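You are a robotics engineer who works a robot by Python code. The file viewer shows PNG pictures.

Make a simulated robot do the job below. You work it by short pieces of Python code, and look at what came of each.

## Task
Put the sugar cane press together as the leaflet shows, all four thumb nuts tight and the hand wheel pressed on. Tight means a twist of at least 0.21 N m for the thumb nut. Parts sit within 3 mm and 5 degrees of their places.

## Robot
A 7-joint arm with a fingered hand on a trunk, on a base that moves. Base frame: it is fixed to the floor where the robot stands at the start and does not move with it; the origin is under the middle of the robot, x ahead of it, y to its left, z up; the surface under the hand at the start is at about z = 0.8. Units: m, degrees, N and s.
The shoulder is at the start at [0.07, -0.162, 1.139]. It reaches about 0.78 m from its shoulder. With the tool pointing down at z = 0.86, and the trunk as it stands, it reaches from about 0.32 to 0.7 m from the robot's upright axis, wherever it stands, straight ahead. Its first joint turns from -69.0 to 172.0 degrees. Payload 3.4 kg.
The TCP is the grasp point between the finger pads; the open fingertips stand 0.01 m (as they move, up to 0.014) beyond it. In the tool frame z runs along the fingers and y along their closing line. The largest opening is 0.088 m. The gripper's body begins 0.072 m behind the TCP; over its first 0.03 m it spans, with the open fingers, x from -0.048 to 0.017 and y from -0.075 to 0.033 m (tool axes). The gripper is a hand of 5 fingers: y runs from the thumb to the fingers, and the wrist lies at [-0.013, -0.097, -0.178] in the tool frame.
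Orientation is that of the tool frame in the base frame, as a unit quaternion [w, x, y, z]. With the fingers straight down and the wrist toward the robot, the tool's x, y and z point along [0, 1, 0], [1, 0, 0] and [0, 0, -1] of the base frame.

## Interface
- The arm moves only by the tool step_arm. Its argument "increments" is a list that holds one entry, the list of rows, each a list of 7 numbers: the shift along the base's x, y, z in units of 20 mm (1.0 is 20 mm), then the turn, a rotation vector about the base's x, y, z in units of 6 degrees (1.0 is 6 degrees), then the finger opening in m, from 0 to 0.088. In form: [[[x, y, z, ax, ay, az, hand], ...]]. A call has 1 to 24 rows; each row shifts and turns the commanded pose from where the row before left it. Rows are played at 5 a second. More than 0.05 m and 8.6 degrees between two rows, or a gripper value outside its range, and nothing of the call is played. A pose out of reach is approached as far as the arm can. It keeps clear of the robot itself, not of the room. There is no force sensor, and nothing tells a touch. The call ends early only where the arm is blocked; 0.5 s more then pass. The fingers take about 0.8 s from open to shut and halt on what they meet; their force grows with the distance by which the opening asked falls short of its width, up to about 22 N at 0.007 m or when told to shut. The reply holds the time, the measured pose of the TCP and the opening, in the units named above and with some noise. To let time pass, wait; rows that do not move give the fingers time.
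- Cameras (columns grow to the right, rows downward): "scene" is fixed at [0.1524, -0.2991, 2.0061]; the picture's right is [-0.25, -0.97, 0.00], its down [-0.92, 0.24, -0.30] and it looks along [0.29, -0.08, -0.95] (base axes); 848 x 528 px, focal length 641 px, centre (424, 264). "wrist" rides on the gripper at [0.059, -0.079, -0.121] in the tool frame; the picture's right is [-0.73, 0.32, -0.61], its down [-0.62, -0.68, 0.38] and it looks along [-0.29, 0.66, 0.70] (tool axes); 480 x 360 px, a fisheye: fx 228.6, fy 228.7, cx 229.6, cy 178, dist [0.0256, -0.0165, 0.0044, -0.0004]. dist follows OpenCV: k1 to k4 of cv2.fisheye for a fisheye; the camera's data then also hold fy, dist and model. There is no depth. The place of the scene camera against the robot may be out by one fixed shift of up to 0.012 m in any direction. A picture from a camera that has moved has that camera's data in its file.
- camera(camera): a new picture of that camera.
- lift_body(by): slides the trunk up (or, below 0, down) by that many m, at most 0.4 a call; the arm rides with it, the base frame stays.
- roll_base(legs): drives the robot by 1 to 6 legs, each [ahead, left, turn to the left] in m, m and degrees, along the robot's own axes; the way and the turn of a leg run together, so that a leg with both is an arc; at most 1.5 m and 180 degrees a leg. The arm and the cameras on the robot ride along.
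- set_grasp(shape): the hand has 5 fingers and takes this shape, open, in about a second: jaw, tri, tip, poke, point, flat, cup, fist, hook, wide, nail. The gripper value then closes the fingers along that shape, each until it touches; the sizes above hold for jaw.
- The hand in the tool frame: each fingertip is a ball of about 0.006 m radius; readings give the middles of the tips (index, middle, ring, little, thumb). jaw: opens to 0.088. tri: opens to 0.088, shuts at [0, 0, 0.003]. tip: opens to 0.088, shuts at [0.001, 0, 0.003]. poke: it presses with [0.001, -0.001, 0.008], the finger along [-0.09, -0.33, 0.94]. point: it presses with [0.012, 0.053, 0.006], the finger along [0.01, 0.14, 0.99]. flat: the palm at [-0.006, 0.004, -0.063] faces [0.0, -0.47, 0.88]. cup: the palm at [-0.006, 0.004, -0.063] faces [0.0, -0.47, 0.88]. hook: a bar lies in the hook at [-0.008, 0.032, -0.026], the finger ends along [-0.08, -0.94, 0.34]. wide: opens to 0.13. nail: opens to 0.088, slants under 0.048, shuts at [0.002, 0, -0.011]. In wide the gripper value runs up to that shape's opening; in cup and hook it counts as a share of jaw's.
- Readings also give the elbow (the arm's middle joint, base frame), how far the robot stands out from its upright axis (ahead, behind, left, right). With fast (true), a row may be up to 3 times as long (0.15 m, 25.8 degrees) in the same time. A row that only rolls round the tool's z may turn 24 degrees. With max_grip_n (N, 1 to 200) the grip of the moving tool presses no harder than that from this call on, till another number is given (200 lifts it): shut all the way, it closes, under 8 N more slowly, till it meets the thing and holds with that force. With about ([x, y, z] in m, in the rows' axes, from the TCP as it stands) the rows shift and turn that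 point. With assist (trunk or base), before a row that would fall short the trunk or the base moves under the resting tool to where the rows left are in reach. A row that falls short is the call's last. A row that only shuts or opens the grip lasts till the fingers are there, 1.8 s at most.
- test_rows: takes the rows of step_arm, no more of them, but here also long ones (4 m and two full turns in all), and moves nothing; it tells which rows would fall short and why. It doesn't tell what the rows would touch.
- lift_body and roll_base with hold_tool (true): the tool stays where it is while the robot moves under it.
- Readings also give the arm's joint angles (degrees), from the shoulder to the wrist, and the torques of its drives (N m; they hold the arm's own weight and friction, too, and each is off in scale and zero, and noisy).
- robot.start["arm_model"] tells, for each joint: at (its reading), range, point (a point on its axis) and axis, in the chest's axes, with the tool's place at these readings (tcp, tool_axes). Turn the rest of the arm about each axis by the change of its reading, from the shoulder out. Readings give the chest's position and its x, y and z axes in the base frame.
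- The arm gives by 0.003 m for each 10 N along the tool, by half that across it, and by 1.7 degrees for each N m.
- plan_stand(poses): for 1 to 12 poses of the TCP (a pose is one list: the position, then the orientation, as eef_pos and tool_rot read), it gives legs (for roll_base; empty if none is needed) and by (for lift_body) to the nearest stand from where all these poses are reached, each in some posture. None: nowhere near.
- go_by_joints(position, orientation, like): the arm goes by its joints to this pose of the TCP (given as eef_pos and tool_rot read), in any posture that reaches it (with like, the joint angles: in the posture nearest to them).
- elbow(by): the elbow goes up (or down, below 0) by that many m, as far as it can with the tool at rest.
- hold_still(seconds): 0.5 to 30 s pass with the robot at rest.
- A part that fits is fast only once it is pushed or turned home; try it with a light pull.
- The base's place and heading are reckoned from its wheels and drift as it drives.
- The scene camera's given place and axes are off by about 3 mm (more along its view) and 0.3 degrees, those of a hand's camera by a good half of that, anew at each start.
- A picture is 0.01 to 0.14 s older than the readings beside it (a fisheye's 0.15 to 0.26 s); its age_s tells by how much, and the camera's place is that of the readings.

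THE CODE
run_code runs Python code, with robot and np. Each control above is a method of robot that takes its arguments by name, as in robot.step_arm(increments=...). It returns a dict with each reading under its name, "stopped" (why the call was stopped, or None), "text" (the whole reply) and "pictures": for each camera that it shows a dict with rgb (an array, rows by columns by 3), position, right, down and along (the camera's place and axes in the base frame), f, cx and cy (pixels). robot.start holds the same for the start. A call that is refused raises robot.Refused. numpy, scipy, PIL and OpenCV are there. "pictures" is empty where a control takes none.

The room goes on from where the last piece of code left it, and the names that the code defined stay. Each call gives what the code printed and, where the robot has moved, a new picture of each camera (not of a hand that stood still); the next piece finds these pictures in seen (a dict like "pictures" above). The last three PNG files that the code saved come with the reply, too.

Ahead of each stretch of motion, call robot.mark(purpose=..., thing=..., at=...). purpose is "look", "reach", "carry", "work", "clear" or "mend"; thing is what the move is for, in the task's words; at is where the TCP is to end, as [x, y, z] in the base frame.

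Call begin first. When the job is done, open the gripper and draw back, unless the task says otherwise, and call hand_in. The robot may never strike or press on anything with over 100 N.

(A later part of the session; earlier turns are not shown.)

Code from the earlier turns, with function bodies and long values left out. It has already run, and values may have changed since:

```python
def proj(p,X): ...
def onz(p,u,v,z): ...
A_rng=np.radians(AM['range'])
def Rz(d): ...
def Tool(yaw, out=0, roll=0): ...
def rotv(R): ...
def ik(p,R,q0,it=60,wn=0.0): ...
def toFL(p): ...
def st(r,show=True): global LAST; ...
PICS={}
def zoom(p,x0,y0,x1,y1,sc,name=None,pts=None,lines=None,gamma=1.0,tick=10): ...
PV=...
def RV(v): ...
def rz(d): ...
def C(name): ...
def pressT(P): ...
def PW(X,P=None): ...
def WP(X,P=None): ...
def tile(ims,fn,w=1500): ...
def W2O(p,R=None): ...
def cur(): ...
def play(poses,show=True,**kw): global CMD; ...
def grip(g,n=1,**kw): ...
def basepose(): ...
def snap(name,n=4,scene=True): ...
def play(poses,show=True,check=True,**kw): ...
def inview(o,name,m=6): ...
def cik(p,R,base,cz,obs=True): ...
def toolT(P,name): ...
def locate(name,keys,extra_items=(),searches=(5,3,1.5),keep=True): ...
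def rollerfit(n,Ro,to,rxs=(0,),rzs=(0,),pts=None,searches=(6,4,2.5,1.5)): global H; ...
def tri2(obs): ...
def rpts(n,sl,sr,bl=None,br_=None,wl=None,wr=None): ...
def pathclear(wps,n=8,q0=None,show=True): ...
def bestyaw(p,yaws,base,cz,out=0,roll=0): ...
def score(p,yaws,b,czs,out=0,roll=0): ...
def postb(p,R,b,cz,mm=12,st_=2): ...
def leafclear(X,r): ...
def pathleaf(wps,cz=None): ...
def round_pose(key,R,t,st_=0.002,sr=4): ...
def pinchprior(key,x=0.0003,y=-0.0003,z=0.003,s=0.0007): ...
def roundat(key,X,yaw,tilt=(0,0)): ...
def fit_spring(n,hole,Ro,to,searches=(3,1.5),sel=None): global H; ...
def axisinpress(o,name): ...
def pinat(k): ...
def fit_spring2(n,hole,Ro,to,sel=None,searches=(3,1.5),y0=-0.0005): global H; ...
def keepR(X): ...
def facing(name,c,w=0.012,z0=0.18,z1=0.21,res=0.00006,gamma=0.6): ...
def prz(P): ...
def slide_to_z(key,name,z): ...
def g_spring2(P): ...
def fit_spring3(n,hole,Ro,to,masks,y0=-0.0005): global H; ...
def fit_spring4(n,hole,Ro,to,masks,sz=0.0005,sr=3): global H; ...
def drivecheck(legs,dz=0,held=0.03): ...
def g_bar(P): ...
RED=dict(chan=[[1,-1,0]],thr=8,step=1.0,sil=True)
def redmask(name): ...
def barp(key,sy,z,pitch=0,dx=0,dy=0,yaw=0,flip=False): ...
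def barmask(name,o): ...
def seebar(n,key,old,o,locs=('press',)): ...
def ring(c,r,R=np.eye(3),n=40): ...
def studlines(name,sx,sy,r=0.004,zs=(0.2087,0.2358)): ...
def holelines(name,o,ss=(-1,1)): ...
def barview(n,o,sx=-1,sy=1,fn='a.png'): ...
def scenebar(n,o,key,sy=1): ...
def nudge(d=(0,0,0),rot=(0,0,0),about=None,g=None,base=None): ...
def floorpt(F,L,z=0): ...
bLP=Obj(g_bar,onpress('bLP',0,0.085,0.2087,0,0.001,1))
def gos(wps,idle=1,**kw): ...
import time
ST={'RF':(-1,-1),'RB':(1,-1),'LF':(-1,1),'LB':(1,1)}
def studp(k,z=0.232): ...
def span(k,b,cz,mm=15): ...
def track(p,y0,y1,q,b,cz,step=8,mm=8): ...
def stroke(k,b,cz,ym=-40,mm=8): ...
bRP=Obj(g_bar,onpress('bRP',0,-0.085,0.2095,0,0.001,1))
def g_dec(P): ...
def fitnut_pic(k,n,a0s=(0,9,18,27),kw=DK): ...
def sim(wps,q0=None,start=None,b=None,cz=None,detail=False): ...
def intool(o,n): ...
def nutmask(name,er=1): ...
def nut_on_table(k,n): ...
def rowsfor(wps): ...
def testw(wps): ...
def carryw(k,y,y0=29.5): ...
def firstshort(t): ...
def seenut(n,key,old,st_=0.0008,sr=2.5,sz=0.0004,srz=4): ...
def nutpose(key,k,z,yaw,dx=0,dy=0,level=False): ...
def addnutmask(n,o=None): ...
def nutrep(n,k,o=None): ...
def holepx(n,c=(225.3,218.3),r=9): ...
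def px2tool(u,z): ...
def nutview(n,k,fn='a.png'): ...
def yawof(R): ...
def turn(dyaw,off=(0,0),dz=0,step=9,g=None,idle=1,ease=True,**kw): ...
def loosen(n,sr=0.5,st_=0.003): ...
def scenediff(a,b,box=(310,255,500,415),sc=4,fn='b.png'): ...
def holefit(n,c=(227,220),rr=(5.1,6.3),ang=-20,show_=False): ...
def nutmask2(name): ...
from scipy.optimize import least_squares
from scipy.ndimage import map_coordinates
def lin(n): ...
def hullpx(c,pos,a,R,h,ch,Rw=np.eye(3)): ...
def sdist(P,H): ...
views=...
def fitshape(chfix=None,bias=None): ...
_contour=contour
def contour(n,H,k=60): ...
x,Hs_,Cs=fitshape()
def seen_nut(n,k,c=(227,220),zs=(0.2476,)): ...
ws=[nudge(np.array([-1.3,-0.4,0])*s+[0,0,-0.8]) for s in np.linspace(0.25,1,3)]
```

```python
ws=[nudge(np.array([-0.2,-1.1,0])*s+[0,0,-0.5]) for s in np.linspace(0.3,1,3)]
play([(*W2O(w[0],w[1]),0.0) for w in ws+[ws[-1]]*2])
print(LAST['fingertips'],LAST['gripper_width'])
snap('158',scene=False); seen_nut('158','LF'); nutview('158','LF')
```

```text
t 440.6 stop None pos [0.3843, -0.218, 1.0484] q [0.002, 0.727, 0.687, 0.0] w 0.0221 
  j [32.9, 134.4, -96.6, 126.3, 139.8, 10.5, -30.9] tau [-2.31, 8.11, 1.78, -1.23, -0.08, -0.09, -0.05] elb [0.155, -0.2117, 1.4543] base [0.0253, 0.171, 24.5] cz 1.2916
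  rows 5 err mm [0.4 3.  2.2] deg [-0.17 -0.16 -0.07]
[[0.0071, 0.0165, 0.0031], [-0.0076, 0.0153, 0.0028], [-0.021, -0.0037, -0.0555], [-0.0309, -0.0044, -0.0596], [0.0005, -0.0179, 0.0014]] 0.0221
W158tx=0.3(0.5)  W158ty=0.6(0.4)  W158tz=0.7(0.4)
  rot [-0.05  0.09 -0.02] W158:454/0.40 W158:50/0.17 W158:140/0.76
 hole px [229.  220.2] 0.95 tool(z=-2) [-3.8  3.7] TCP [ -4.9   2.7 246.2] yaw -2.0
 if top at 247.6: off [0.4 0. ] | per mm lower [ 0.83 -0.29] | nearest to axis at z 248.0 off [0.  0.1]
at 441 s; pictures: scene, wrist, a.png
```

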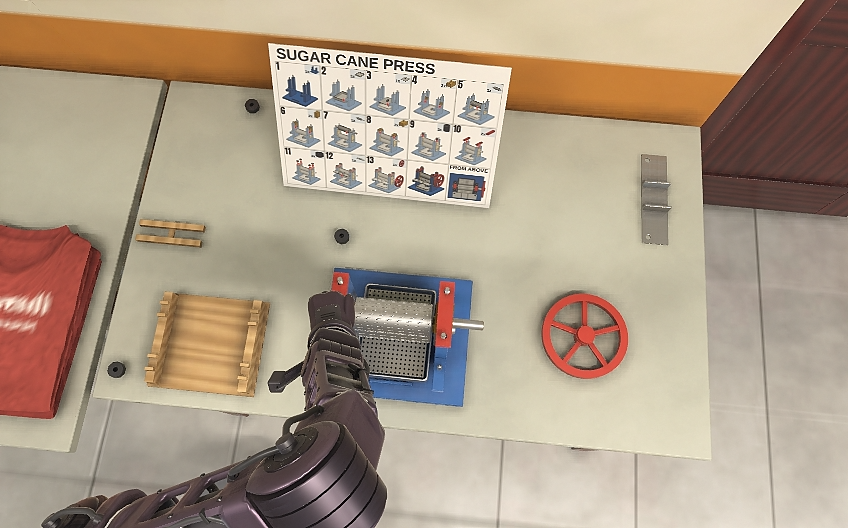

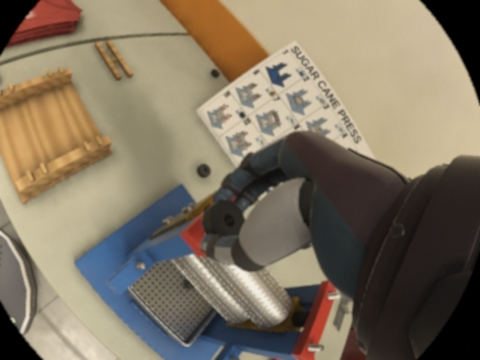

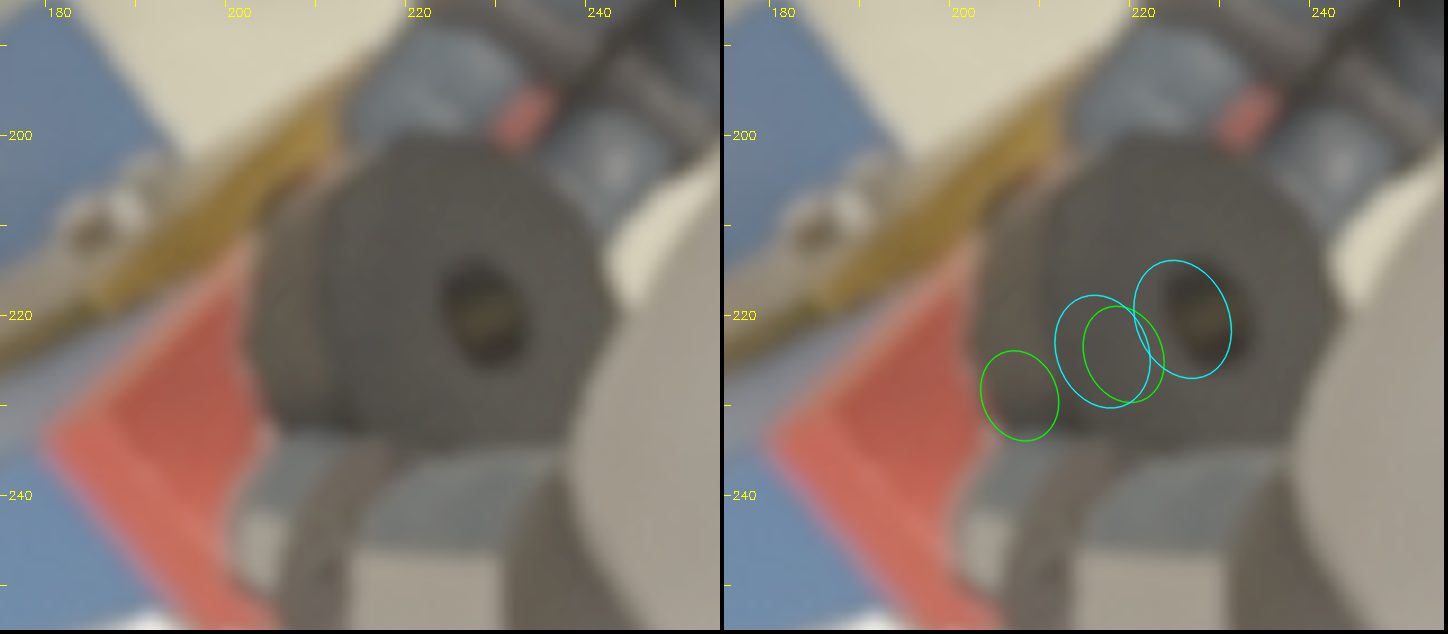

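```python
def contour2(n,H,k=120,ratio=1.8):
    g=lin(n); out=[]; E=np.roll(H,-1,0)-H; Ls=np.linalg.norm(E,axis=1); cum=np.r_[0,np.cumsum(Ls)]
    for s in np.linspace(0,cum[-1],k,endpoint=False):
        i=np.searchsorted(cum,s,'right')-1; P=H[i]+E[i]*(s-cum[i])/Ls[i]; N=np.array([E[i,1],-E[i,0]])/Ls[i]; ts=np.arange(-3.0,3.01,0.1); v=map_coordinates(g,(P+ts[:,None]*N).T[::-1],order=3)
        lo,hi=v[:6].mean(),v[-6:].mean()
        if hi<ratio*lo or P[1]>231 or (P[0]>236 and P[1]>219) or (P[0]<206 and P[1]>222 and n in('W152','W153','W154','W155','W156')): continue
        d=np.gradient(v); j=d.argmax()
        if j<6 or j>len(ts)-7: continue
        w=np.clip(d-0.6*d[j],0,None); out.append(P+N*(w*ts).sum()/w.sum())
    return np.array(out).reshape(-1,2)
def nutdepth(n,t0=(-2,3,8.5),a0=-3,tilt=2.0):
    name='W'+n; c=C(name); R,t=toolT(PV,name); u,s=holefit(n); M0=R@np.array([[0,1,0],[1,0,0],[0,0,-1.]])
    x0=np.array([*t0,a0,0,0.]); x=x0.copy()
    def geo(x):
        Rw=M0@RV(np.radians([x[4],x[5],0])); pos=R@(x[:3]*1e-3)+t; return hullpx(c,pos,x[3],0.01525,0.012,0.0002,Rw),proj(c,pos+Rw@[0,0,0.012])
    for it in range(3):
        P=contour2(name,geo(x)[0])
        def f(x): H,h=geo(x); return np.r_[sdist(P,H)+0.09,(h-u)*2,(x[4:]-x0[4:])/tilt*0.3,(x[3]-a0)*0.02]
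        r=least_squares(f,x,loss='soft_l1',f_scale=0.3); x=r.x
    sd=np.sqrt(np.diag(np.linalg.pinv(r.jac.T@r.jac)))*0.4
    print(n,x.round(1),'sd z',sd[2].round(1),len(P),'rms',np.sqrt(np.mean(r.fun**2)).round(2),'bottom z',round(WP(R@(x[:3]*1e-3)+t)[2]*1e3,1)); H=geo(x)[0]
    return zoom(PICS[name],192,192,250,245,7,lines=[np.vstack([H,H[:1]])],pts=P,gamma=0.6,tick=0)
tile([nutdepth(str(n)) for n in range(150,159)],'a.png',1700)
```

```text
150 [-1.   3.   9.5 -4.2 -1.4  1.4] sd z 0.8 63 rms 0.28 bottom z -1.0
151 [-0.7  3.   9.2 -1.6  0.3  0.7] sd z 0.8 60 rms 0.19 bottom z 51.4
152 [-1.8  3.4 10.  -7.1 -2.2  1.5] sd z 1.2 53 rms 0.35 bottom z 241.8
153 [-2.7  3.1 10.6 -8.2 -1.6  1.7] sd z 1.9 53 rms 0.44 bottom z 236.6
154 [-2.8  3.4  9.8 -8.  -2.3  0.1] sd z 1.4 52 rms 0.42 bottom z 236.3
155 [-2.1  3.   8.8 -0.4  6.3 -0.4] sd z 2.8 46 rms 0.84 bottom z 237.8
156 [-3.1  2.6  8.6 -2.7 -1.2  1.9] sd z 1.3 47 rms 0.5 bottom z 237.9
157 [-3.4  2.8  8.6 -7.4 -2.5  2. ] sd z 0.8 56 rms 0.66 bottom z 237.7
158 [-3.1  2.8  8.3 -9.1 -1.6  0.8] sd z 0.8 58 rms 0.64 bottom z 237.9
at 441 s; pictures: a.png
```

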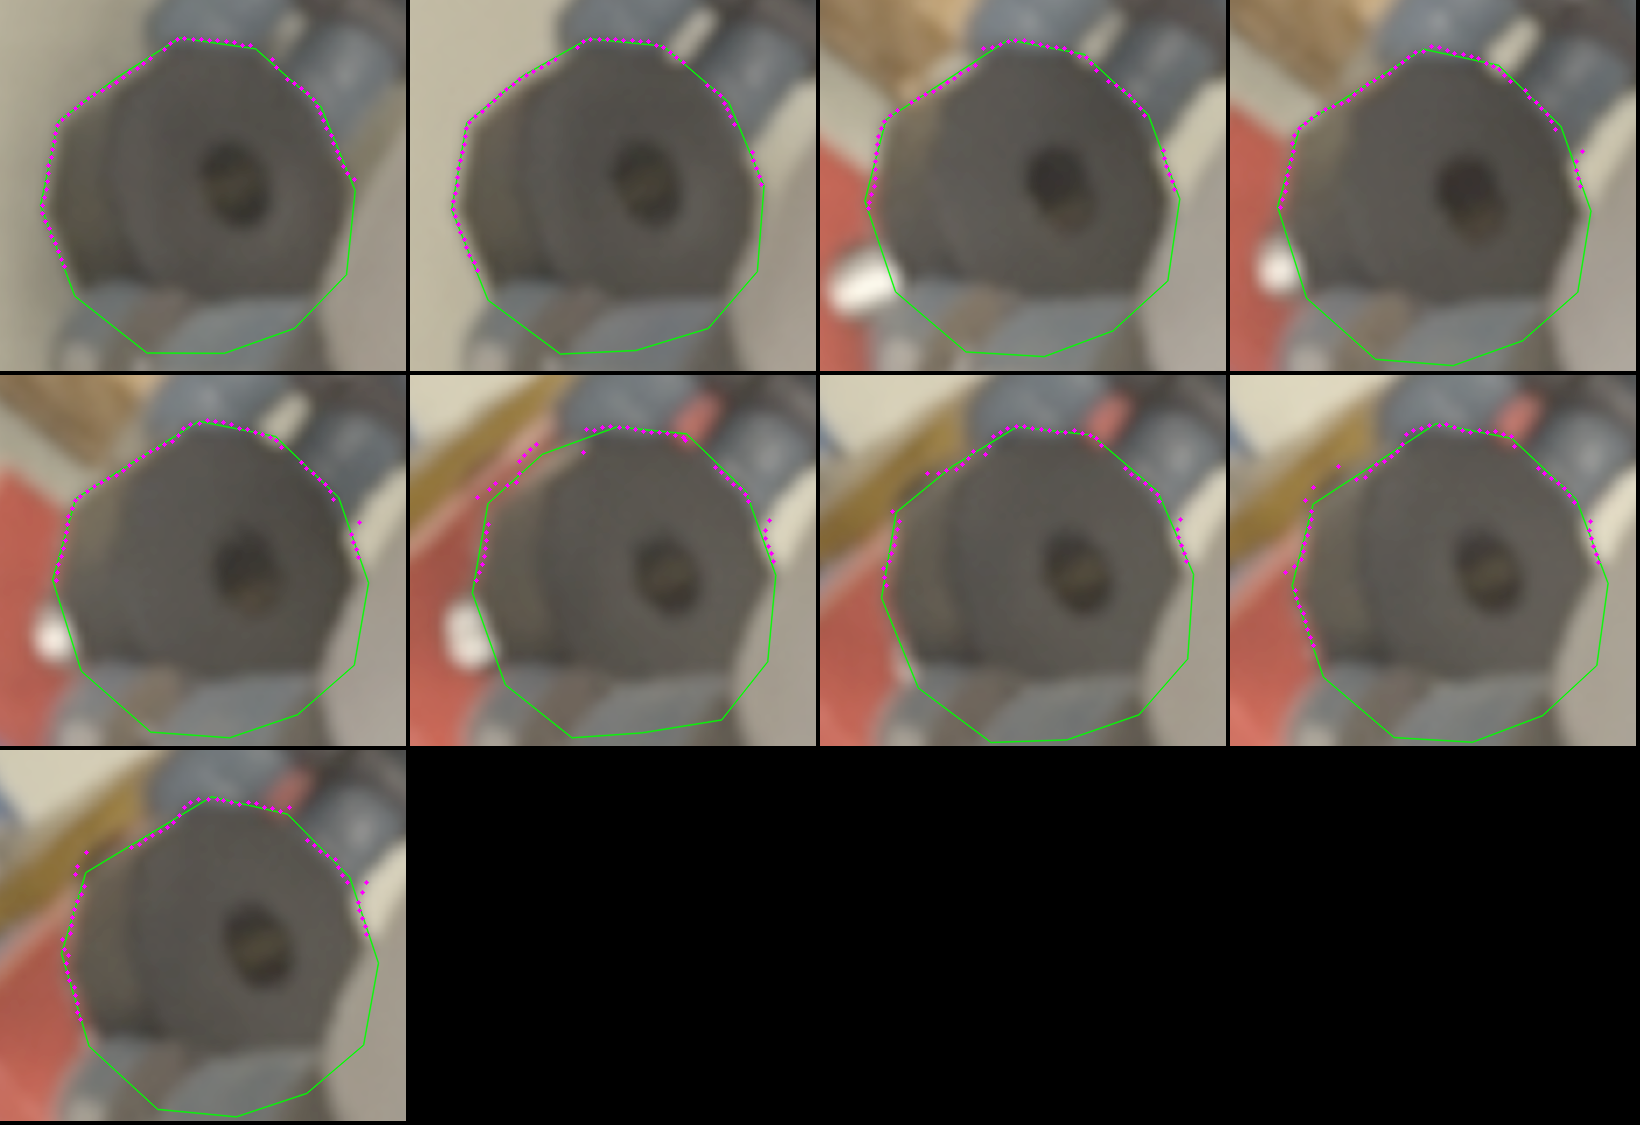

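```python
p,R=cur(); c0=p+R@np.array([-0.0032,0.0029,0])
ws=[nudge(np.array([0.94,-0.33,0])*2.0*s,(0,0,-12*s),about=c0) for s in np.linspace(1/6,1,6)]
play([(*W2O(w[0],w[1]),0.0) for w in ws+[ws[-1]]*2])
print(LAST['fingertips'],LAST['gripper_width'])
snap('159',scene=False); seen_nut('159','LF'); nutdepth('159'); nutview('159','LF')
```

```text
t 442.3 stop None pos [0.3861, -0.2186, 1.0492] q [0.001, 0.795, 0.607, -0.001] w 0.0217 
  j [17.0, 133.9, -90.4, 130.3, 146.5, 23.0, -20.5] tau [-1.22, 8.57, 1.44, -1.17, -0.01, 0.17, 0.0] elb [0.2034, -0.1931, 1.4745] base [0.0253, 0.1709, 24.5] cz 1.2895
  rows 8 err mm [-0.   3.3  3. ] deg [-0.16  0.02 -0.1 ]
[[0.0075, 0.014, 0.003], [-0.0071, 0.0159, 0.0033], [-0.021, -0.0037, -0.0555], [-0.0309, -0.0044, -0.0596], [0.0005, -0.0179, 0.0014]] 0.0217
W159tx=-0.0(0.5)  W159ty=0.4(0.4)  W159tz=0.4(0.4)
  rot [-0.18  0.04  0.  ] W159:681/0.38 W159:123/0.63 W159:101/0.90
 hole px [228.  220.6] 0.95 tool(z=-2) [-3.3  2.9] TCP [ -3.6   3.  246.5] yaw -13.9
 if top at 247.6: off [ 0.3 -0.3] | per mm lower [ 0.74 -0.45] | nearest to axis at z 248.1 off [-0.1 -0.1]
159 [-3.1  2.2  8.4 -7.  -3.5  0.5] sd z 1.0 55 rms 0.53 bottom z 238.1
at 442 s; pictures: scene, wrist, a.png
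```

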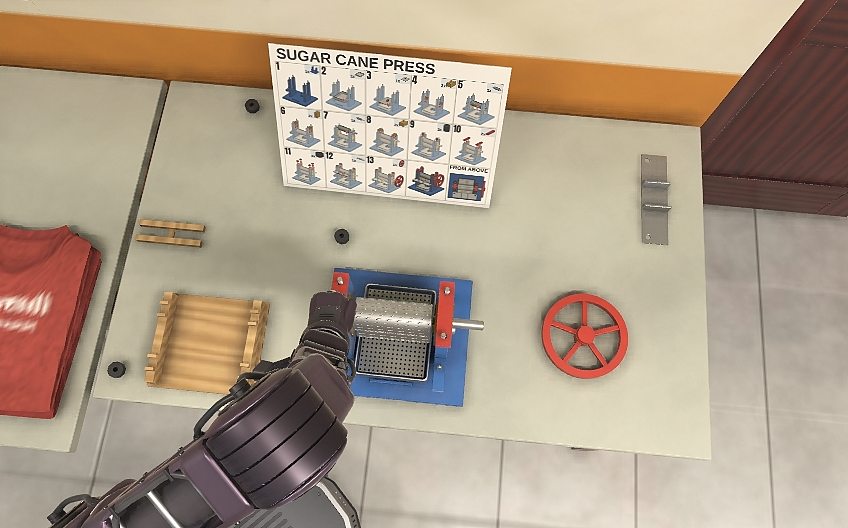

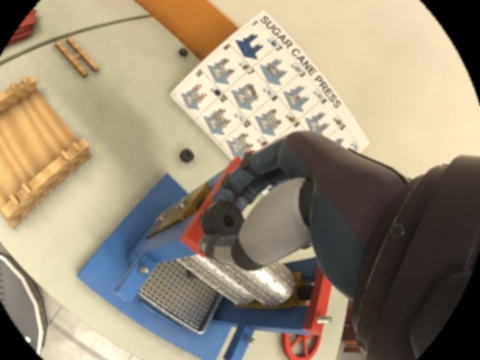

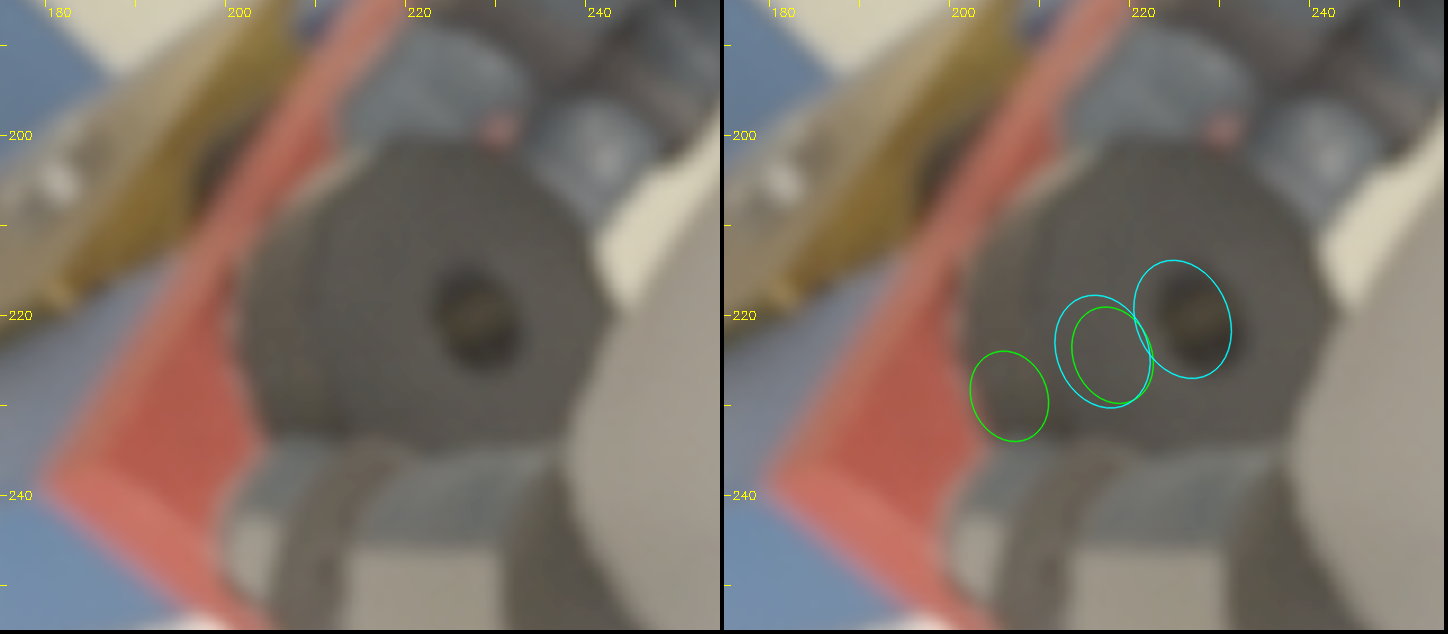

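```python
def turnto(k,y1,off,dz=0,step=8,g=None,idle=1,corr=None,**kw):
    p,R=cur(); y0=YAW[0]; c=p+R@np.array([off[0],off[1],0])*1e-3; g=CMD[2] if g is None else g; dy=y1-y0
    n=int(np.ceil(abs(dy)/step)); w=np.ones(n+1); w[0]=w[-1]=0.5; ss=np.cumsum(w)/w.sum(); ps=[]
    dc=np.zeros(3) if corr is None else pressT(PV)[0]@np.array([*corr,0])*1e-3
    for s in ss:
        Q=rz(dy*s); ps.append((*W2O(c+dc*min(1,3*s)+Q@(p-c)+[0,0,dz*1e-3*s],Q@R),g))
    YAW[0]=y1; return play(ps+[ps[-1]]*idle,**kw)
YAW=[yawof(cur()[1])]; print(YAW)
p,R=cur(); print('cmd nut centre',((WP(p+R@np.array([-0.0036,0.0034,0]))-[-0.0361,0.085,0])*1e3).round(1))
r=turnto('LF',-104,(-3.6,3.4),dz=0.0,corr=(-0.8,0.3),idle=2)
print(LAST['fingertips'],LAST['gripper_width'])
snap('160'); seen_nut('160','LF'); nutdepth('160'); nutview('160','LF')
```

```text
[np.float64(-13.951412831634316)]
cmd nut centre [  0.4  -3.  244.5]
would fall short: row 7, 8, 9, 10, 11, 12, 13 (row 7: joint 2, 5 at its end (1 is at the shoulder); short by 0.001 m and 6.0 degrees; another posture of the arm reaches the last pose; with assist the robot looks for a place from which the rows are in reach)
fingertips at the last pose, as now bent (base frame): [[0.395, -0.237, 1.044], [0.381, -0.235, 1.044], [0.373, -0.212, 1.102], [0.364, -0.209, 1.107], [0.397, -0.204, 1.045]]
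Traceback (most recent call last):
  File "code279", line 10, in <module>
    r=turnto('LF',-104,(-3.6,3.4),dz=0.0,corr=(-0.8,0.3),idle=2)
  File "code279", line 7, in turnto
    YAW[0]=y1; return play(ps+[ps[-1]]*idle,**kw)
                      ~~~~^^^^^^^^^^^^^^^^^^^^^^^
  File "code34", line 8, in play
    if not t.startswith('every row'): print(t); raise RuntimeError('would fall short')
                                                ^^^^^^^^^^^^^^^^^^^^^^^^^^^^^^^^^^^^^^
RuntimeError: would fall short
at 442 s; pictures: scene, wrist
```

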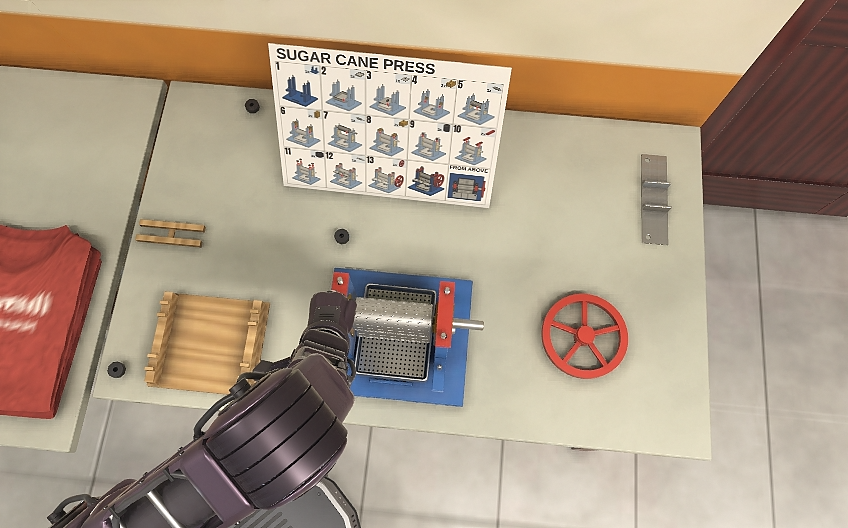

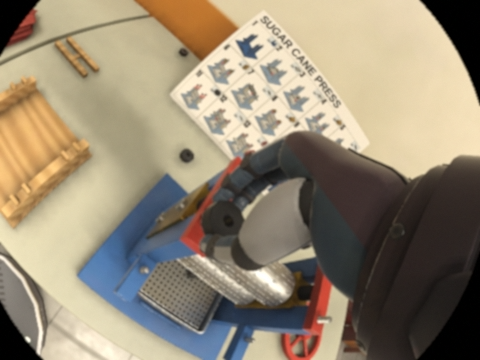

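```python
YAW[0]=yawof(cur()[1])
p,R=cur()
for y in(70,30,-14,-50,-90,-130):
    print('yaw',y); r=cik(studp('LF',0.245),Tool(y),basepose(),1.29)
    q,m,cl,E=r; k=np.where((m>3)&(q[:,1]>0))[0]
    for i in k[::2]: print('   ',q[i].round().astype(int),int(m[i]),int(cl[i]),E[i].round(2))
```

```text
yaw 70
    [ 148   53  103   94 -128  -71 -167] 4 95 [ 0.35 -0.14  1.42]
    [ -14  124  -80   94 -142  -62 -157] 14 95 [ 0.31 -0.17  1.44]
    [   5  123  -84   94 -159  -56 -145] 5 95 [ 0.26 -0.2   1.43]
    [  65  124  -99   94  146  -60 -101] 17 95 [ 0.15 -0.25  1.35]
    [  84  126 -102   94  132  -69  -91] 12 95 [ 0.13 -0.25  1.3 ]
yaw 30
    [ 137   49   99  110  -93  -72 -160] 8 95 [ 0.37 -0.11  1.42]
    [ -24  130  -84  110 -102  -58 -158] 13 95 [ 0.33 -0.14  1.45]
    [  -5  129  -88  110 -113  -45 -153] 17 95 [ 0.28 -0.17  1.46]
    [  14  129  -93  110 -130  -33 -141] 17 95 [ 0.22 -0.19  1.46]
    [  33  130  -97  110 -158  -25 -118] 5 95 [ 0.17 -0.22  1.44]
    [  69  134 -102  110  133  -32  -59] 12 95 [ 0.09 -0.24  1.36]
    [  85  137 -103  110  115  -44  -46] 9 95 [ 0.07 -0.24  1.3 ]
    [ 101  140 -103  110  103  -57  -40] 7 95 [ 0.06 -0.23  1.24]
    [ 116  143 -102  110   94  -71  -38] 4 95 [ 0.06 -0.22  1.19]
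yaw -14
    [ 117   38  105  128  -57  -77 -138] 4 95 [ 0.43 -0.05  1.39]
    [ 134   41  103  128  -60  -64 -146] 16 95 [ 0.39 -0.08  1.43]
    [ 151   44  100  128  -60  -51 -155] 16 95 [ 0.35 -0.11  1.46]
    [ -10  134  -84  128  -56  -38 -167] 5 95 [ 0.29 -0.15  1.48]
    [ 28 133 -94 128 -18 -18 140] 13 95 [ 0.17 -0.2   1.46]
    [ 47 135 -99 128  25 -19  90] 12 95 [ 0.12 -0.22  1.42]
    [  65  137 -102  128   49  -28   59] 9 95 [ 0.08 -0.23  1.37]
    [  83  140 -104  128   57  -40   42] 6 95 [ 0.05 -0.24  1.31]
    [  99  144 -105  128   60  -53   32] 3 95 [ 0.03 -0.23  1.25]
yaw -50
    [ 92  20 107 135 -40 -73 -91] 8 96 [0.46 0.06 1.29]
    [ 106   24  110  135  -39  -63 -104] 8 96 [0.45 0.03 1.36]
    [ 121   29  112  135  -35  -53 -118] 8 96 [ 0.43 -0.    1.41]
    [ 135   35  113  135  -27  -45 -136] 8 96 [ 0.4  -0.04  1.45]
    [ 151   40  112  135  -15  -40 -158] 8 96 [ 0.35 -0.09  1.48]
    [  7 132 -77 135  16 -40 153] 8 96 [ 0.24 -0.18  1.47]
    [ 28 130 -84 135  28 -46 132] 8 96 [ 0.19 -0.21  1.45]
    [ 50 129 -92 135  36 -54 114] 8 96 [ 0.14 -0.23  1.4 ]
    [  71  131 -100  135   40  -64  100] 8 96 [ 0.11 -0.25  1.34]
    [  90  134 -106  135   40  -74   87] 7 96 [ 0.08 -0.25  1.28]
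yaw -90
    [ 58   4  87 130 -59 -77 -12] 3 95 [0.41 0.12 1.13]
    [ 72   4  95 130 -61 -64 -20] 13 95 [0.43 0.14 1.19]
    [ 85   6 103 130 -61 -51 -29] 13 95 [0.45 0.13 1.26]
    [ 98  10 110 130 -58 -37 -40] 13 95 [0.45 0.11 1.32]
    [110  15 116 130 -46 -25 -58] 13 95 [0.45 0.08 1.38]
    [123  22 121 130 -16 -17 -96] 13 95 [0.43 0.04 1.43]
    [ 135   29  124  130   29  -19 -147] 13 95 [ 0.4  -0.01  1.46]
    [-17 136 -55 130  59 -42 168] 3 95 [ 0.32 -0.12  1.48]
    [ -1 128 -58 130  62 -55 158] 13 95 [ 0.28 -0.17  1.46]
    [ 20 122 -66 130  61 -68 150] 12 95 [ 0.24 -0.21  1.43]
yaw -130
    [ 67   6  88 115 -93 -74  38] 6 96 [0.43 0.12 1.17]
    [  79    6   96  115 -100  -60   39] 21 96 [0.45 0.13 1.23]
    [  92    9  105  115 -110  -46   44] 28 96 [0.46 0.12 1.29]
    [ 104   13  113  115 -126  -33   55] 28 96 [0.45 0.1  1.35]
    [ 115   18  120  115 -153  -24   78] 10 96 [0.44 0.06 1.4 ]
    [138  33 130 115 132 -30 144] 16 96 [ 0.39 -0.03  1.46]
    [149  41 133 115 114 -42 157] 13 96 [ 0.36 -0.08  1.47]
    [-18 130 -46 115 103 -55 163] 8 96 [ 0.33 -0.13  1.46]
    [ -3 122 -48 115  95 -70 166] 5 96 [ 0.29 -0.18  1.43]
at 442 s; pictures: none, as the robot has not moved
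```

```python
r=turnto('LF',-50,(-3.6,3.4),dz=0.0,corr=(-0.8,0.3),idle=2,step=6)
print(LAST['fingertips'],LAST['gripper_width'])
snap('160'); seen_nut('160','LF'); nutdepth('160'); nutview('160','LF')
```

```text
t 444.4 stop None pos [0.39, -0.2183, 1.0472] q [0.003, 0.943, 0.332, 0.0] w 0.0221 
  j [-32.7, 142.7, -66.7, 137.2, 164.0, 41.9, 26.0] tau [3.44, 6.74, -0.56, -0.31, 0.01, -0.06, -0.05] elb [0.3658, -0.0842, 1.475] base [0.0253, 0.1709, 24.5] cz 1.2887
  rows 10 err mm [1.5 2.4 1. ] deg [-0.32 -0.11  0.01]
[[0.0075, 0.014, 0.003], [-0.0071, 0.0159, 0.0033], [-0.021, -0.0037, -0.0555], [-0.0309, -0.0044, -0.0596], [0.0008, -0.0177, 0.002]] 0.0221
W160tx=1.2(0.4)  W160ty=-0.4(0.4)  W160tz=1.2(0.4)
  rot [0.09 0.18 0.08] W160:317/0.48 W160:190/0.50
 hole px [228.4 220.6] 0.98 tool(z=-2) [-3.5  3.1] TCP [ -1.1   5.  245.5] yaw -50.0
 if top at 247.6: off [-0.2  0.4] | per mm lower [ 0.33 -0.8 ] | nearest to axis at z 247.1 off [-0. -0.]
160 [-3.6  3.3  8.9 -4.9 -5.2  0.9] sd z 0.8 58 rms 0.66 bottom z 236.6
at 444 s; pictures: scene, wrist, a.png
```

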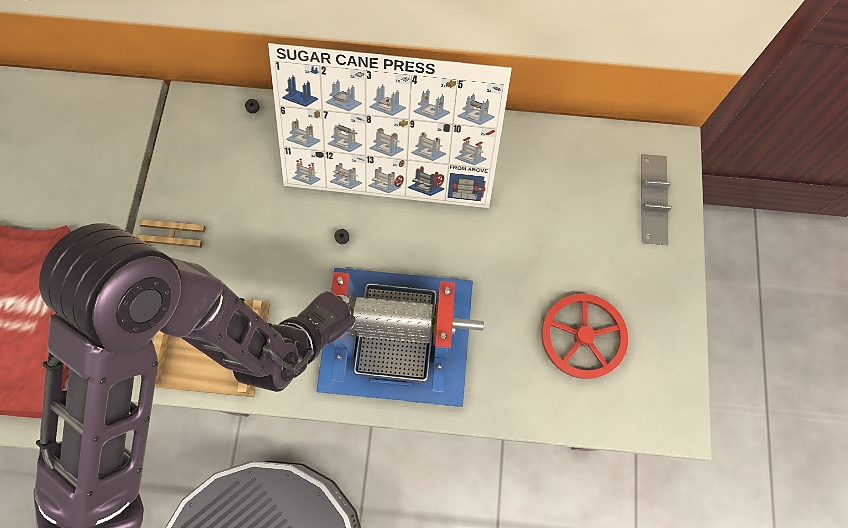

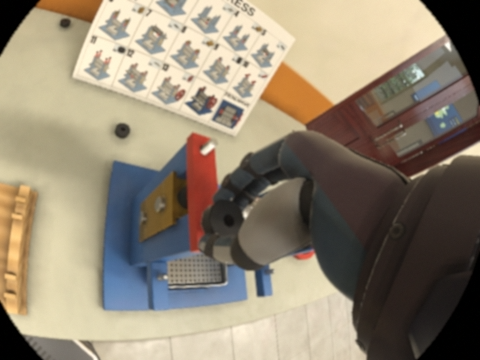

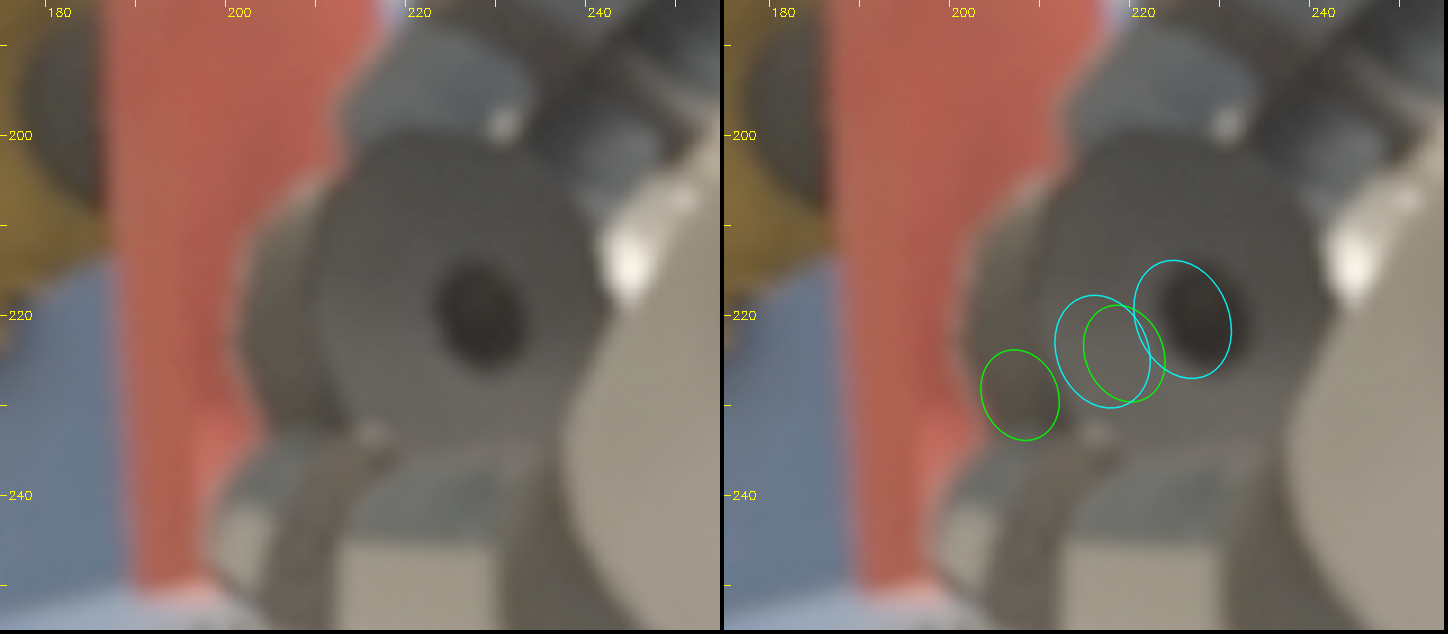

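```python
def axispose(k,yaw,ztcp,off=(-1.2,2.6),err=(0,0,0)):
    R=Tool(yaw); X=PW([ST[k][0]*0.0361,ST[k][1]*0.085,ztcp*1e-3]); return X-R@np.array([off[0],off[1],0])*1e-3-pressT(PV)[0]@np.array(err,float)*1e-3,R
def teststroke(k,ys,z=245):
    wps=[]; y=ys[0]
    for y1 in ys[1:]:
        n=int(np.ceil(abs(y1-y)/24)); wps+=[axispose(k,yy,z) for yy in np.linspace(y,y1,n+1)[1:]]; y=y1
    return firstshort(testw(wps)),len(wps)
for hi,lo in((94,-50),(106,-38),(130,-50),(142,-38),(166,-50)): print(hi,lo,teststroke('LF',[-50,hi,lo]))
def cmderr(n):
    R,t=toolT(PV,'W'+n); return (WP(t)-WP(cur()[0]))*1e3
print(cmderr('160').round(1))
q,i=sim([axispose('LF',y,245) for y in range(-40,170,20)],detail=True)
```

```text
94 -50 (None, 12)
106 -38 (None, 13)
130 -50 (None, 16)
142 -38 (None, 16)
166 -50 (None, 18)
[0.5 2.8 1. ]
    [-31 141 -69 136 158  43  24] 6 99
    [-28 139 -72 135 152  43  23] 8 97
    [-26 138 -75 134 144  44  21] 9 97
    [-24 137 -78 132 137  44  20] 10 97
    [-22 136 -80 130 129  45  19] 11 97
    [-20 135 -82 128 121  45  19] 12 97
    [-18 134 -84 126 113  46  20] 13 97
    [-18 133 -85 123 105  47  20] 14 97
    [-17 132 -86 121  98  48  21] 15 97
    [-18 132 -86 118  91  50  22] 15 97
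    [-18 131 -86 115  84  52  22] 16 97
    [-19 130 -86 112  78  54  22] 17 97
    [-20 129 -85 109  73  57  22] 18 97
    [-21 128 -85 106  68  59  21] 19 97
    [-22 128 -83 103  63  61  21] 19 97
    [-23 127 -82 100  58  63  20] 18 97
    [-24 126 -81  97  54  65  18] 16 97
    [-25 126 -79  95  49  67  17] 14 97
    [-26 125 -77  92  45  69  15] 12 97
    [-27 125 -75  90  41  71  13] 10 97
    [-29 125 -73  88  36  72  11] 9 97
    [-30 125 -71  86  32  73   9] 8 96
    [-31 125 -69  85  28  74   7] 7 96
    [-33 125 -66  84  24  75   4] 6 95
    [-34 125 -64  83  20  75   1] 6 93
    [-35 126 -62  82  17  75  -2] 6 91
    [-36 126 -60  82  13  75  -5] 6 90
    [-37 127 -58  82   9  75  -8] 6 90
    [-38 128 -56  83   6  74 -11] 7 89
    [-39 129 -55  84   3  72 -14] 9 89
    [-40 131 -53  85  -1  71 -17] 10 89
    [-41 132 -52  87  -4  69 -20] 12 90
at 444 s; pictures: scene, wrist
```

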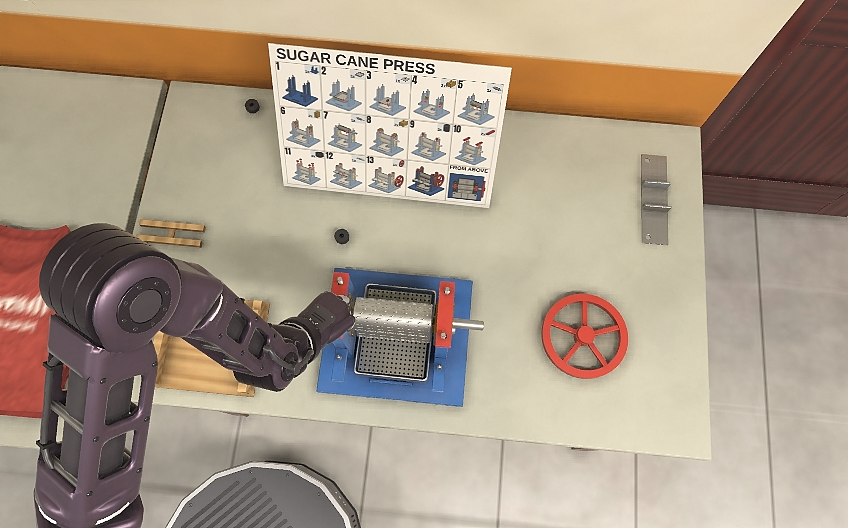

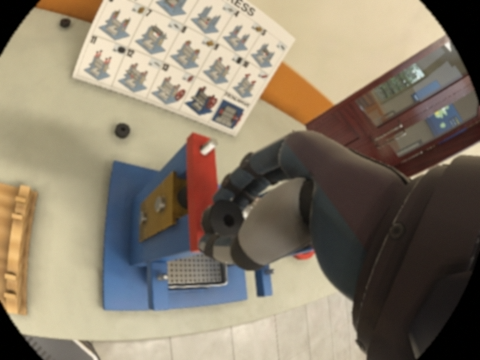

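```python
def swing(k,y1,z1,g,step=18,off=(-1.2,2.6),err=None,idle=1,gend=None,pre=(),**kw):
    # turn about the stud's axis from the commanded pose; the axis error is blended to err on the way
    p,R=cur(); y0=YAW[0]; dy=y1-y0; o=np.array([off[0],off[1],0])*1e-3; c0=p+R@o
    if err is None: c1=c0.copy(); c1[2]=c0[2]+z1*1e-3
    else: p1,R1=axispose(k,y1,z1,off,err); c1=p1+R1@o
    n=int(np.ceil(abs(dy)/step)); w=np.ones(n+1); w[0]=w[-1]=0.5; ss=np.cumsum(w)/w.sum(); rv=rotv(Tool(y0)@R.T); ps=list(pre)
    for s in ss:
        Rs=rz(dy*s)@RV(rv*min(1,2*s))@R if err is not None else rz(dy*s)@R
        ps.append((*W2O(c0+(c1-c0)*s-Rs@o,Rs),g if (gend is None or s<0.95) else gend))
    r=play(ps+[ps[-1]]*idle,**kw); YAW[0]=y1; return r
grip(0.05,n=1)
snap('161',scene=False); seen_nut('161','LF'); print(cmderr('161').round(1)); nutview('161','LF')
```

```text
t 446.3 stop None pos [0.3891, -0.218, 1.0451] q [0.003, 0.943, 0.332, -0.001] w 0.051 
  j [-32.8, 142.6, -66.6, 137.3, 164.1, 42.0, 25.9] tau [4.46, 7.88, -1.15, -0.81, 0.05, 0.42, -0.03] elb [0.3658, -0.0833, 1.4734] base [0.0253, 0.171, 24.5] cz 1.2887
  rows 1 err mm [ 0.6  2.7 -1.1] deg [-0.36 -0.01  0.01]
W161tx=0.6(0.4)  W161ty=-1.2(0.4)  W161tz=-0.4(0.4)
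  rot [0.16 0.3  0.04] W161:312/0.46 W161:184/0.36
 hole px [229.6 225. ] 0.22 tool(z=-2) [-5.7  0.8] TCP [ -1.6   4.8 244.3] yaw -50.0
 if top at 247.6: off [-4.1  0.5] | per mm lower [ 0.31 -0.8 ] | nearest to axis at z 245.4 off [-3.4 -1.3]
[-0.   2.6 -0.2]
at 447 s; pictures: scene, wrist, a.png
```

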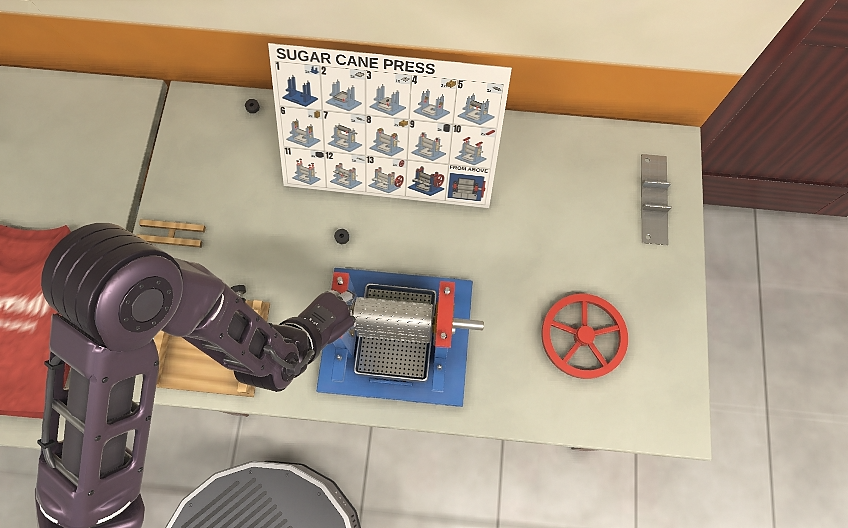

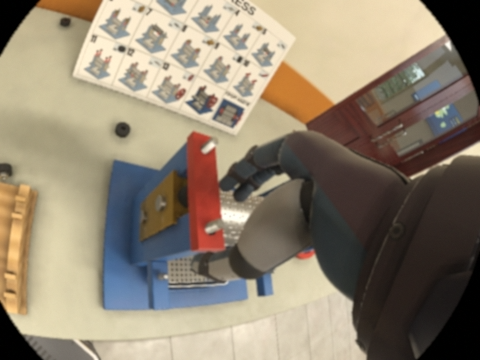

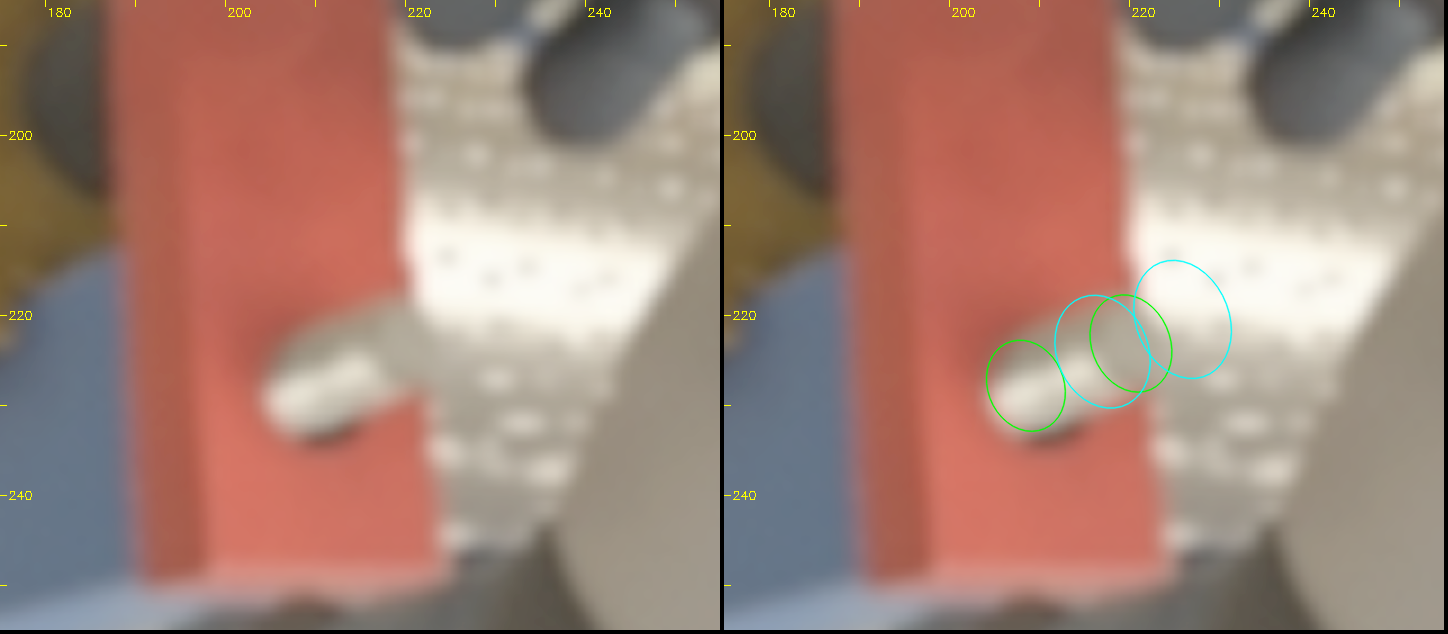

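```python
snap('162')
tile([zoom(PICS['S162'],215,265,275,315,12,gamma=0.7),zoom(PICS['W162'],0,140,60,200,10,gamma=0.7),zoom(PICS['S147'],215,265,275,315,12,gamma=0.7)],'a.png',2100)
X=onz(C('S162'),239,290,0.815); print(X,toFL(X),WP(X))
```

```text
[ 0.5559 -0.0375  0.815 ] [0.5346 0.1567 0.815 ] [0.0558 0.3094 0.0133]
at 447 s; pictures: none, as the robot has not moved
```

```python
tile([zoom(PICS['S162'],215,265,275,315,10,gamma=0.7),zoom(PICS['W162'],0,140,60,200,8,gamma=0.7),zoom(PICS['S147'],215,265,275,315,10,gamma=0.7)],'c.png',1750)
import os; print([(f,os.path.getsize(f)) for f in os.listdir('.') if f.endswith('.png')][:10])
```

```text
[('leaf.png', 1360219), ('a.png', 498049), ('c.png', 375225), ('b.png', 599592)]
at 447 s; pictures: c.png
```

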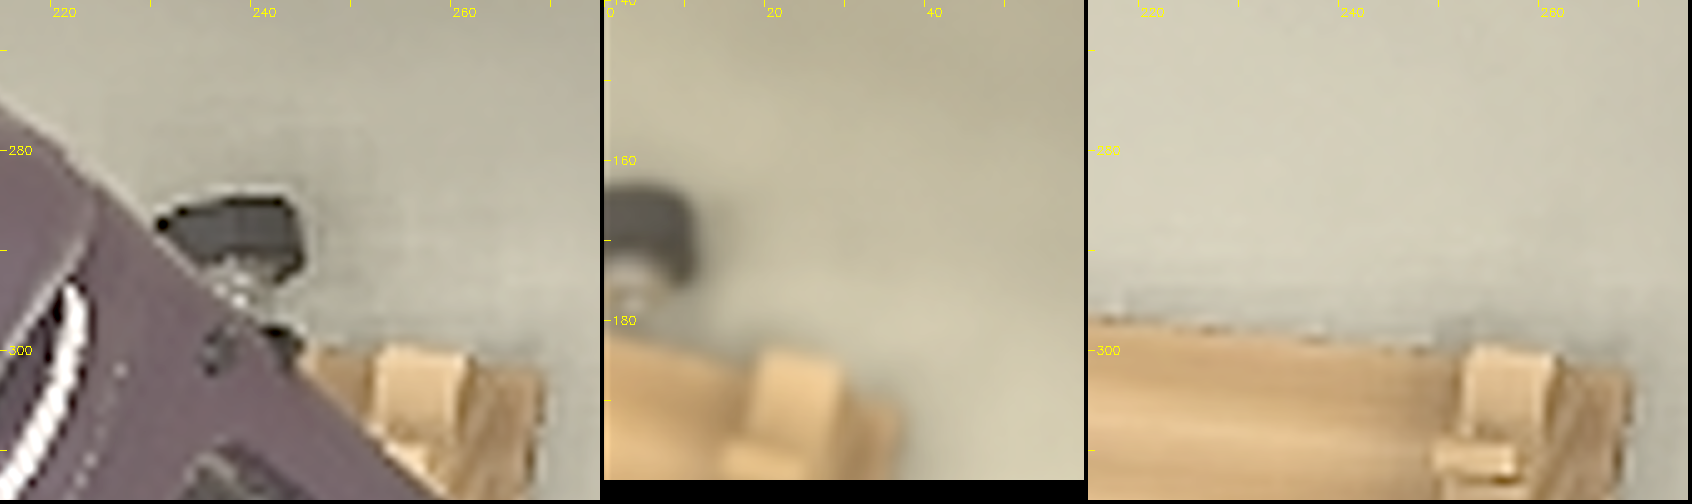

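```python
def trackq(p,y0,y1,q,b,cz,step=10,mm=6,maxrate=2.2):
    Rb_=Rz(b[2]); q=np.radians(q); out=[(y0,np.degrees(q))]; s=np.sign(y1-y0)
    for y in np.arange(y0+s*step,y1+s*1e-6,s*step):
        qn,e,a=ik(Rb_.T@(p-np.array([b[0],b[1],cz])),Rb_.T@Tool(y),q,10)
        m=np.degrees(np.minimum(qn-A_rng[:,0],A_rng[:,1]-qn))
        if m.min()<mm or e>0.001 or np.degrees(np.abs(qn-q)).max()>maxrate*step: break
        q=qn; out.append((y,np.degrees(q)))
    return out
def families(k,b,cz,yms=(-100,-30,40,110),top=4,z=0.24):
    p=studp(k,z); res=[]
    for ym in yms:
        r=cik(p,Tool(ym),b,cz)
        if r is None: continue
        q,m,cl,E=r; cand=[]
        for qq in q[(m>-999)][::2]:
            for fl in(0,1):
                q2=qq.copy()
                if fl: q2[4]=(q2[4]+360)%360-180; q2[5]*=-1; q2[6]=(q2[6]+360)%360-180
                if np.degrees(np.minimum(np.radians(q2)-A_rng[:,0],A_rng[:,1]-np.radians(q2))).min()>8 and q2[1]>0 and q2[2]<0: cand.append(q2)
        for q2 in cand:
            a=trackq(p,ym,ym+260,q2,b,cz); c=trackq(p,ym,ym-260,q2,b,cz); res.append((int(a[-1][0]-c[-1][0]),int(c[-1][0]),int(a[-1][0]),a[-1][1].round().astype(int).tolist(),c[-1][1].round().astype(int).tolist()))
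    res.sort(key=lambda r:-r[0]); return res[:top]
t0=time.time(); b=basepose()
for k in ST:
    print(k)
    for r in families(k,b,1.29): print('  ',r)
print(time.time()-t0)
```

```text
RF
   (220, -180, 40, [82, 128, -111, 60, -32, 71, 80], [-12, 113, -71, 66, 143, -73, 144])
   (210, -170, 40, [75, 126, -114, 60, -22, 69, 75], [9, 113, -77, 73, 123, -74, 147])
   (210, -170, 40, [69, 124, -116, 60, -14, 68, 71], [9, 113, -77, 73, 123, -75, 147])
   (190, -150, 40, [66, 123, -118, 60, -8, 67, 68], [30, 116, -85, 85, 99, -74, 145])
RB
   (180, -150, 30, [63, 111, -120, 45, 2, 67, 75], [-5, 107, -58, 61, 114, -74, 132])
   (170, -160, 10, [-32, 108, -95, 63, -97, -72, -123], [-52, 115, -53, 53, -19, 68, -61])
   (160, -130, 30, [49, 108, -121, 45, 19, 68, 69], [19, 111, -73, 75, 94, -68, 129])
   (160, -140, 20, [-10, 105, -105, 55, -113, -72, -124], [-57, 125, -62, 69, -6, 46, -82])
LF
   (280, 10, 290, [-12, 134, -63, 134, -147, 42, -11], [29, 131, -97, 118, 72, 14, 29])
   (250, -40, 210, [-39, 140, -47, 106, -38, 45, -31], [-24, 137, -72, 134, 155, 41, 17])
   (250, -30, 220, [-36, 139, -46, 111, -51, 43, -27], [-9, 134, -79, 132, 150, 37, 3])
   (240, -30, 210, [-37, 138, -46, 106, -41, 47, -28], [-11, 134, -79, 132, 149, 37, 5])
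LB
   (230, -150, 80, [63, 107, -94, 69, -32, 75, 69], [-28, 119, -30, 85, 119, -74, 158])
   (220, -150, 70, [68, 110, -97, 73, -33, 68, 78], [-30, 121, -30, 85, 122, -72, 157])
   (200, -120, 80, [58, 107, -92, 69, -30, 74, 68], [-11, 117, -37, 101, 92, -72, 152])
   (180, -100, 80, [45, 107, -85, 69, -23, 72, 64], [3, 116, -48, 109, 75, -69, 144])
15.742716312408447
at 447 s; pictures: none, as the robot has not moved
```

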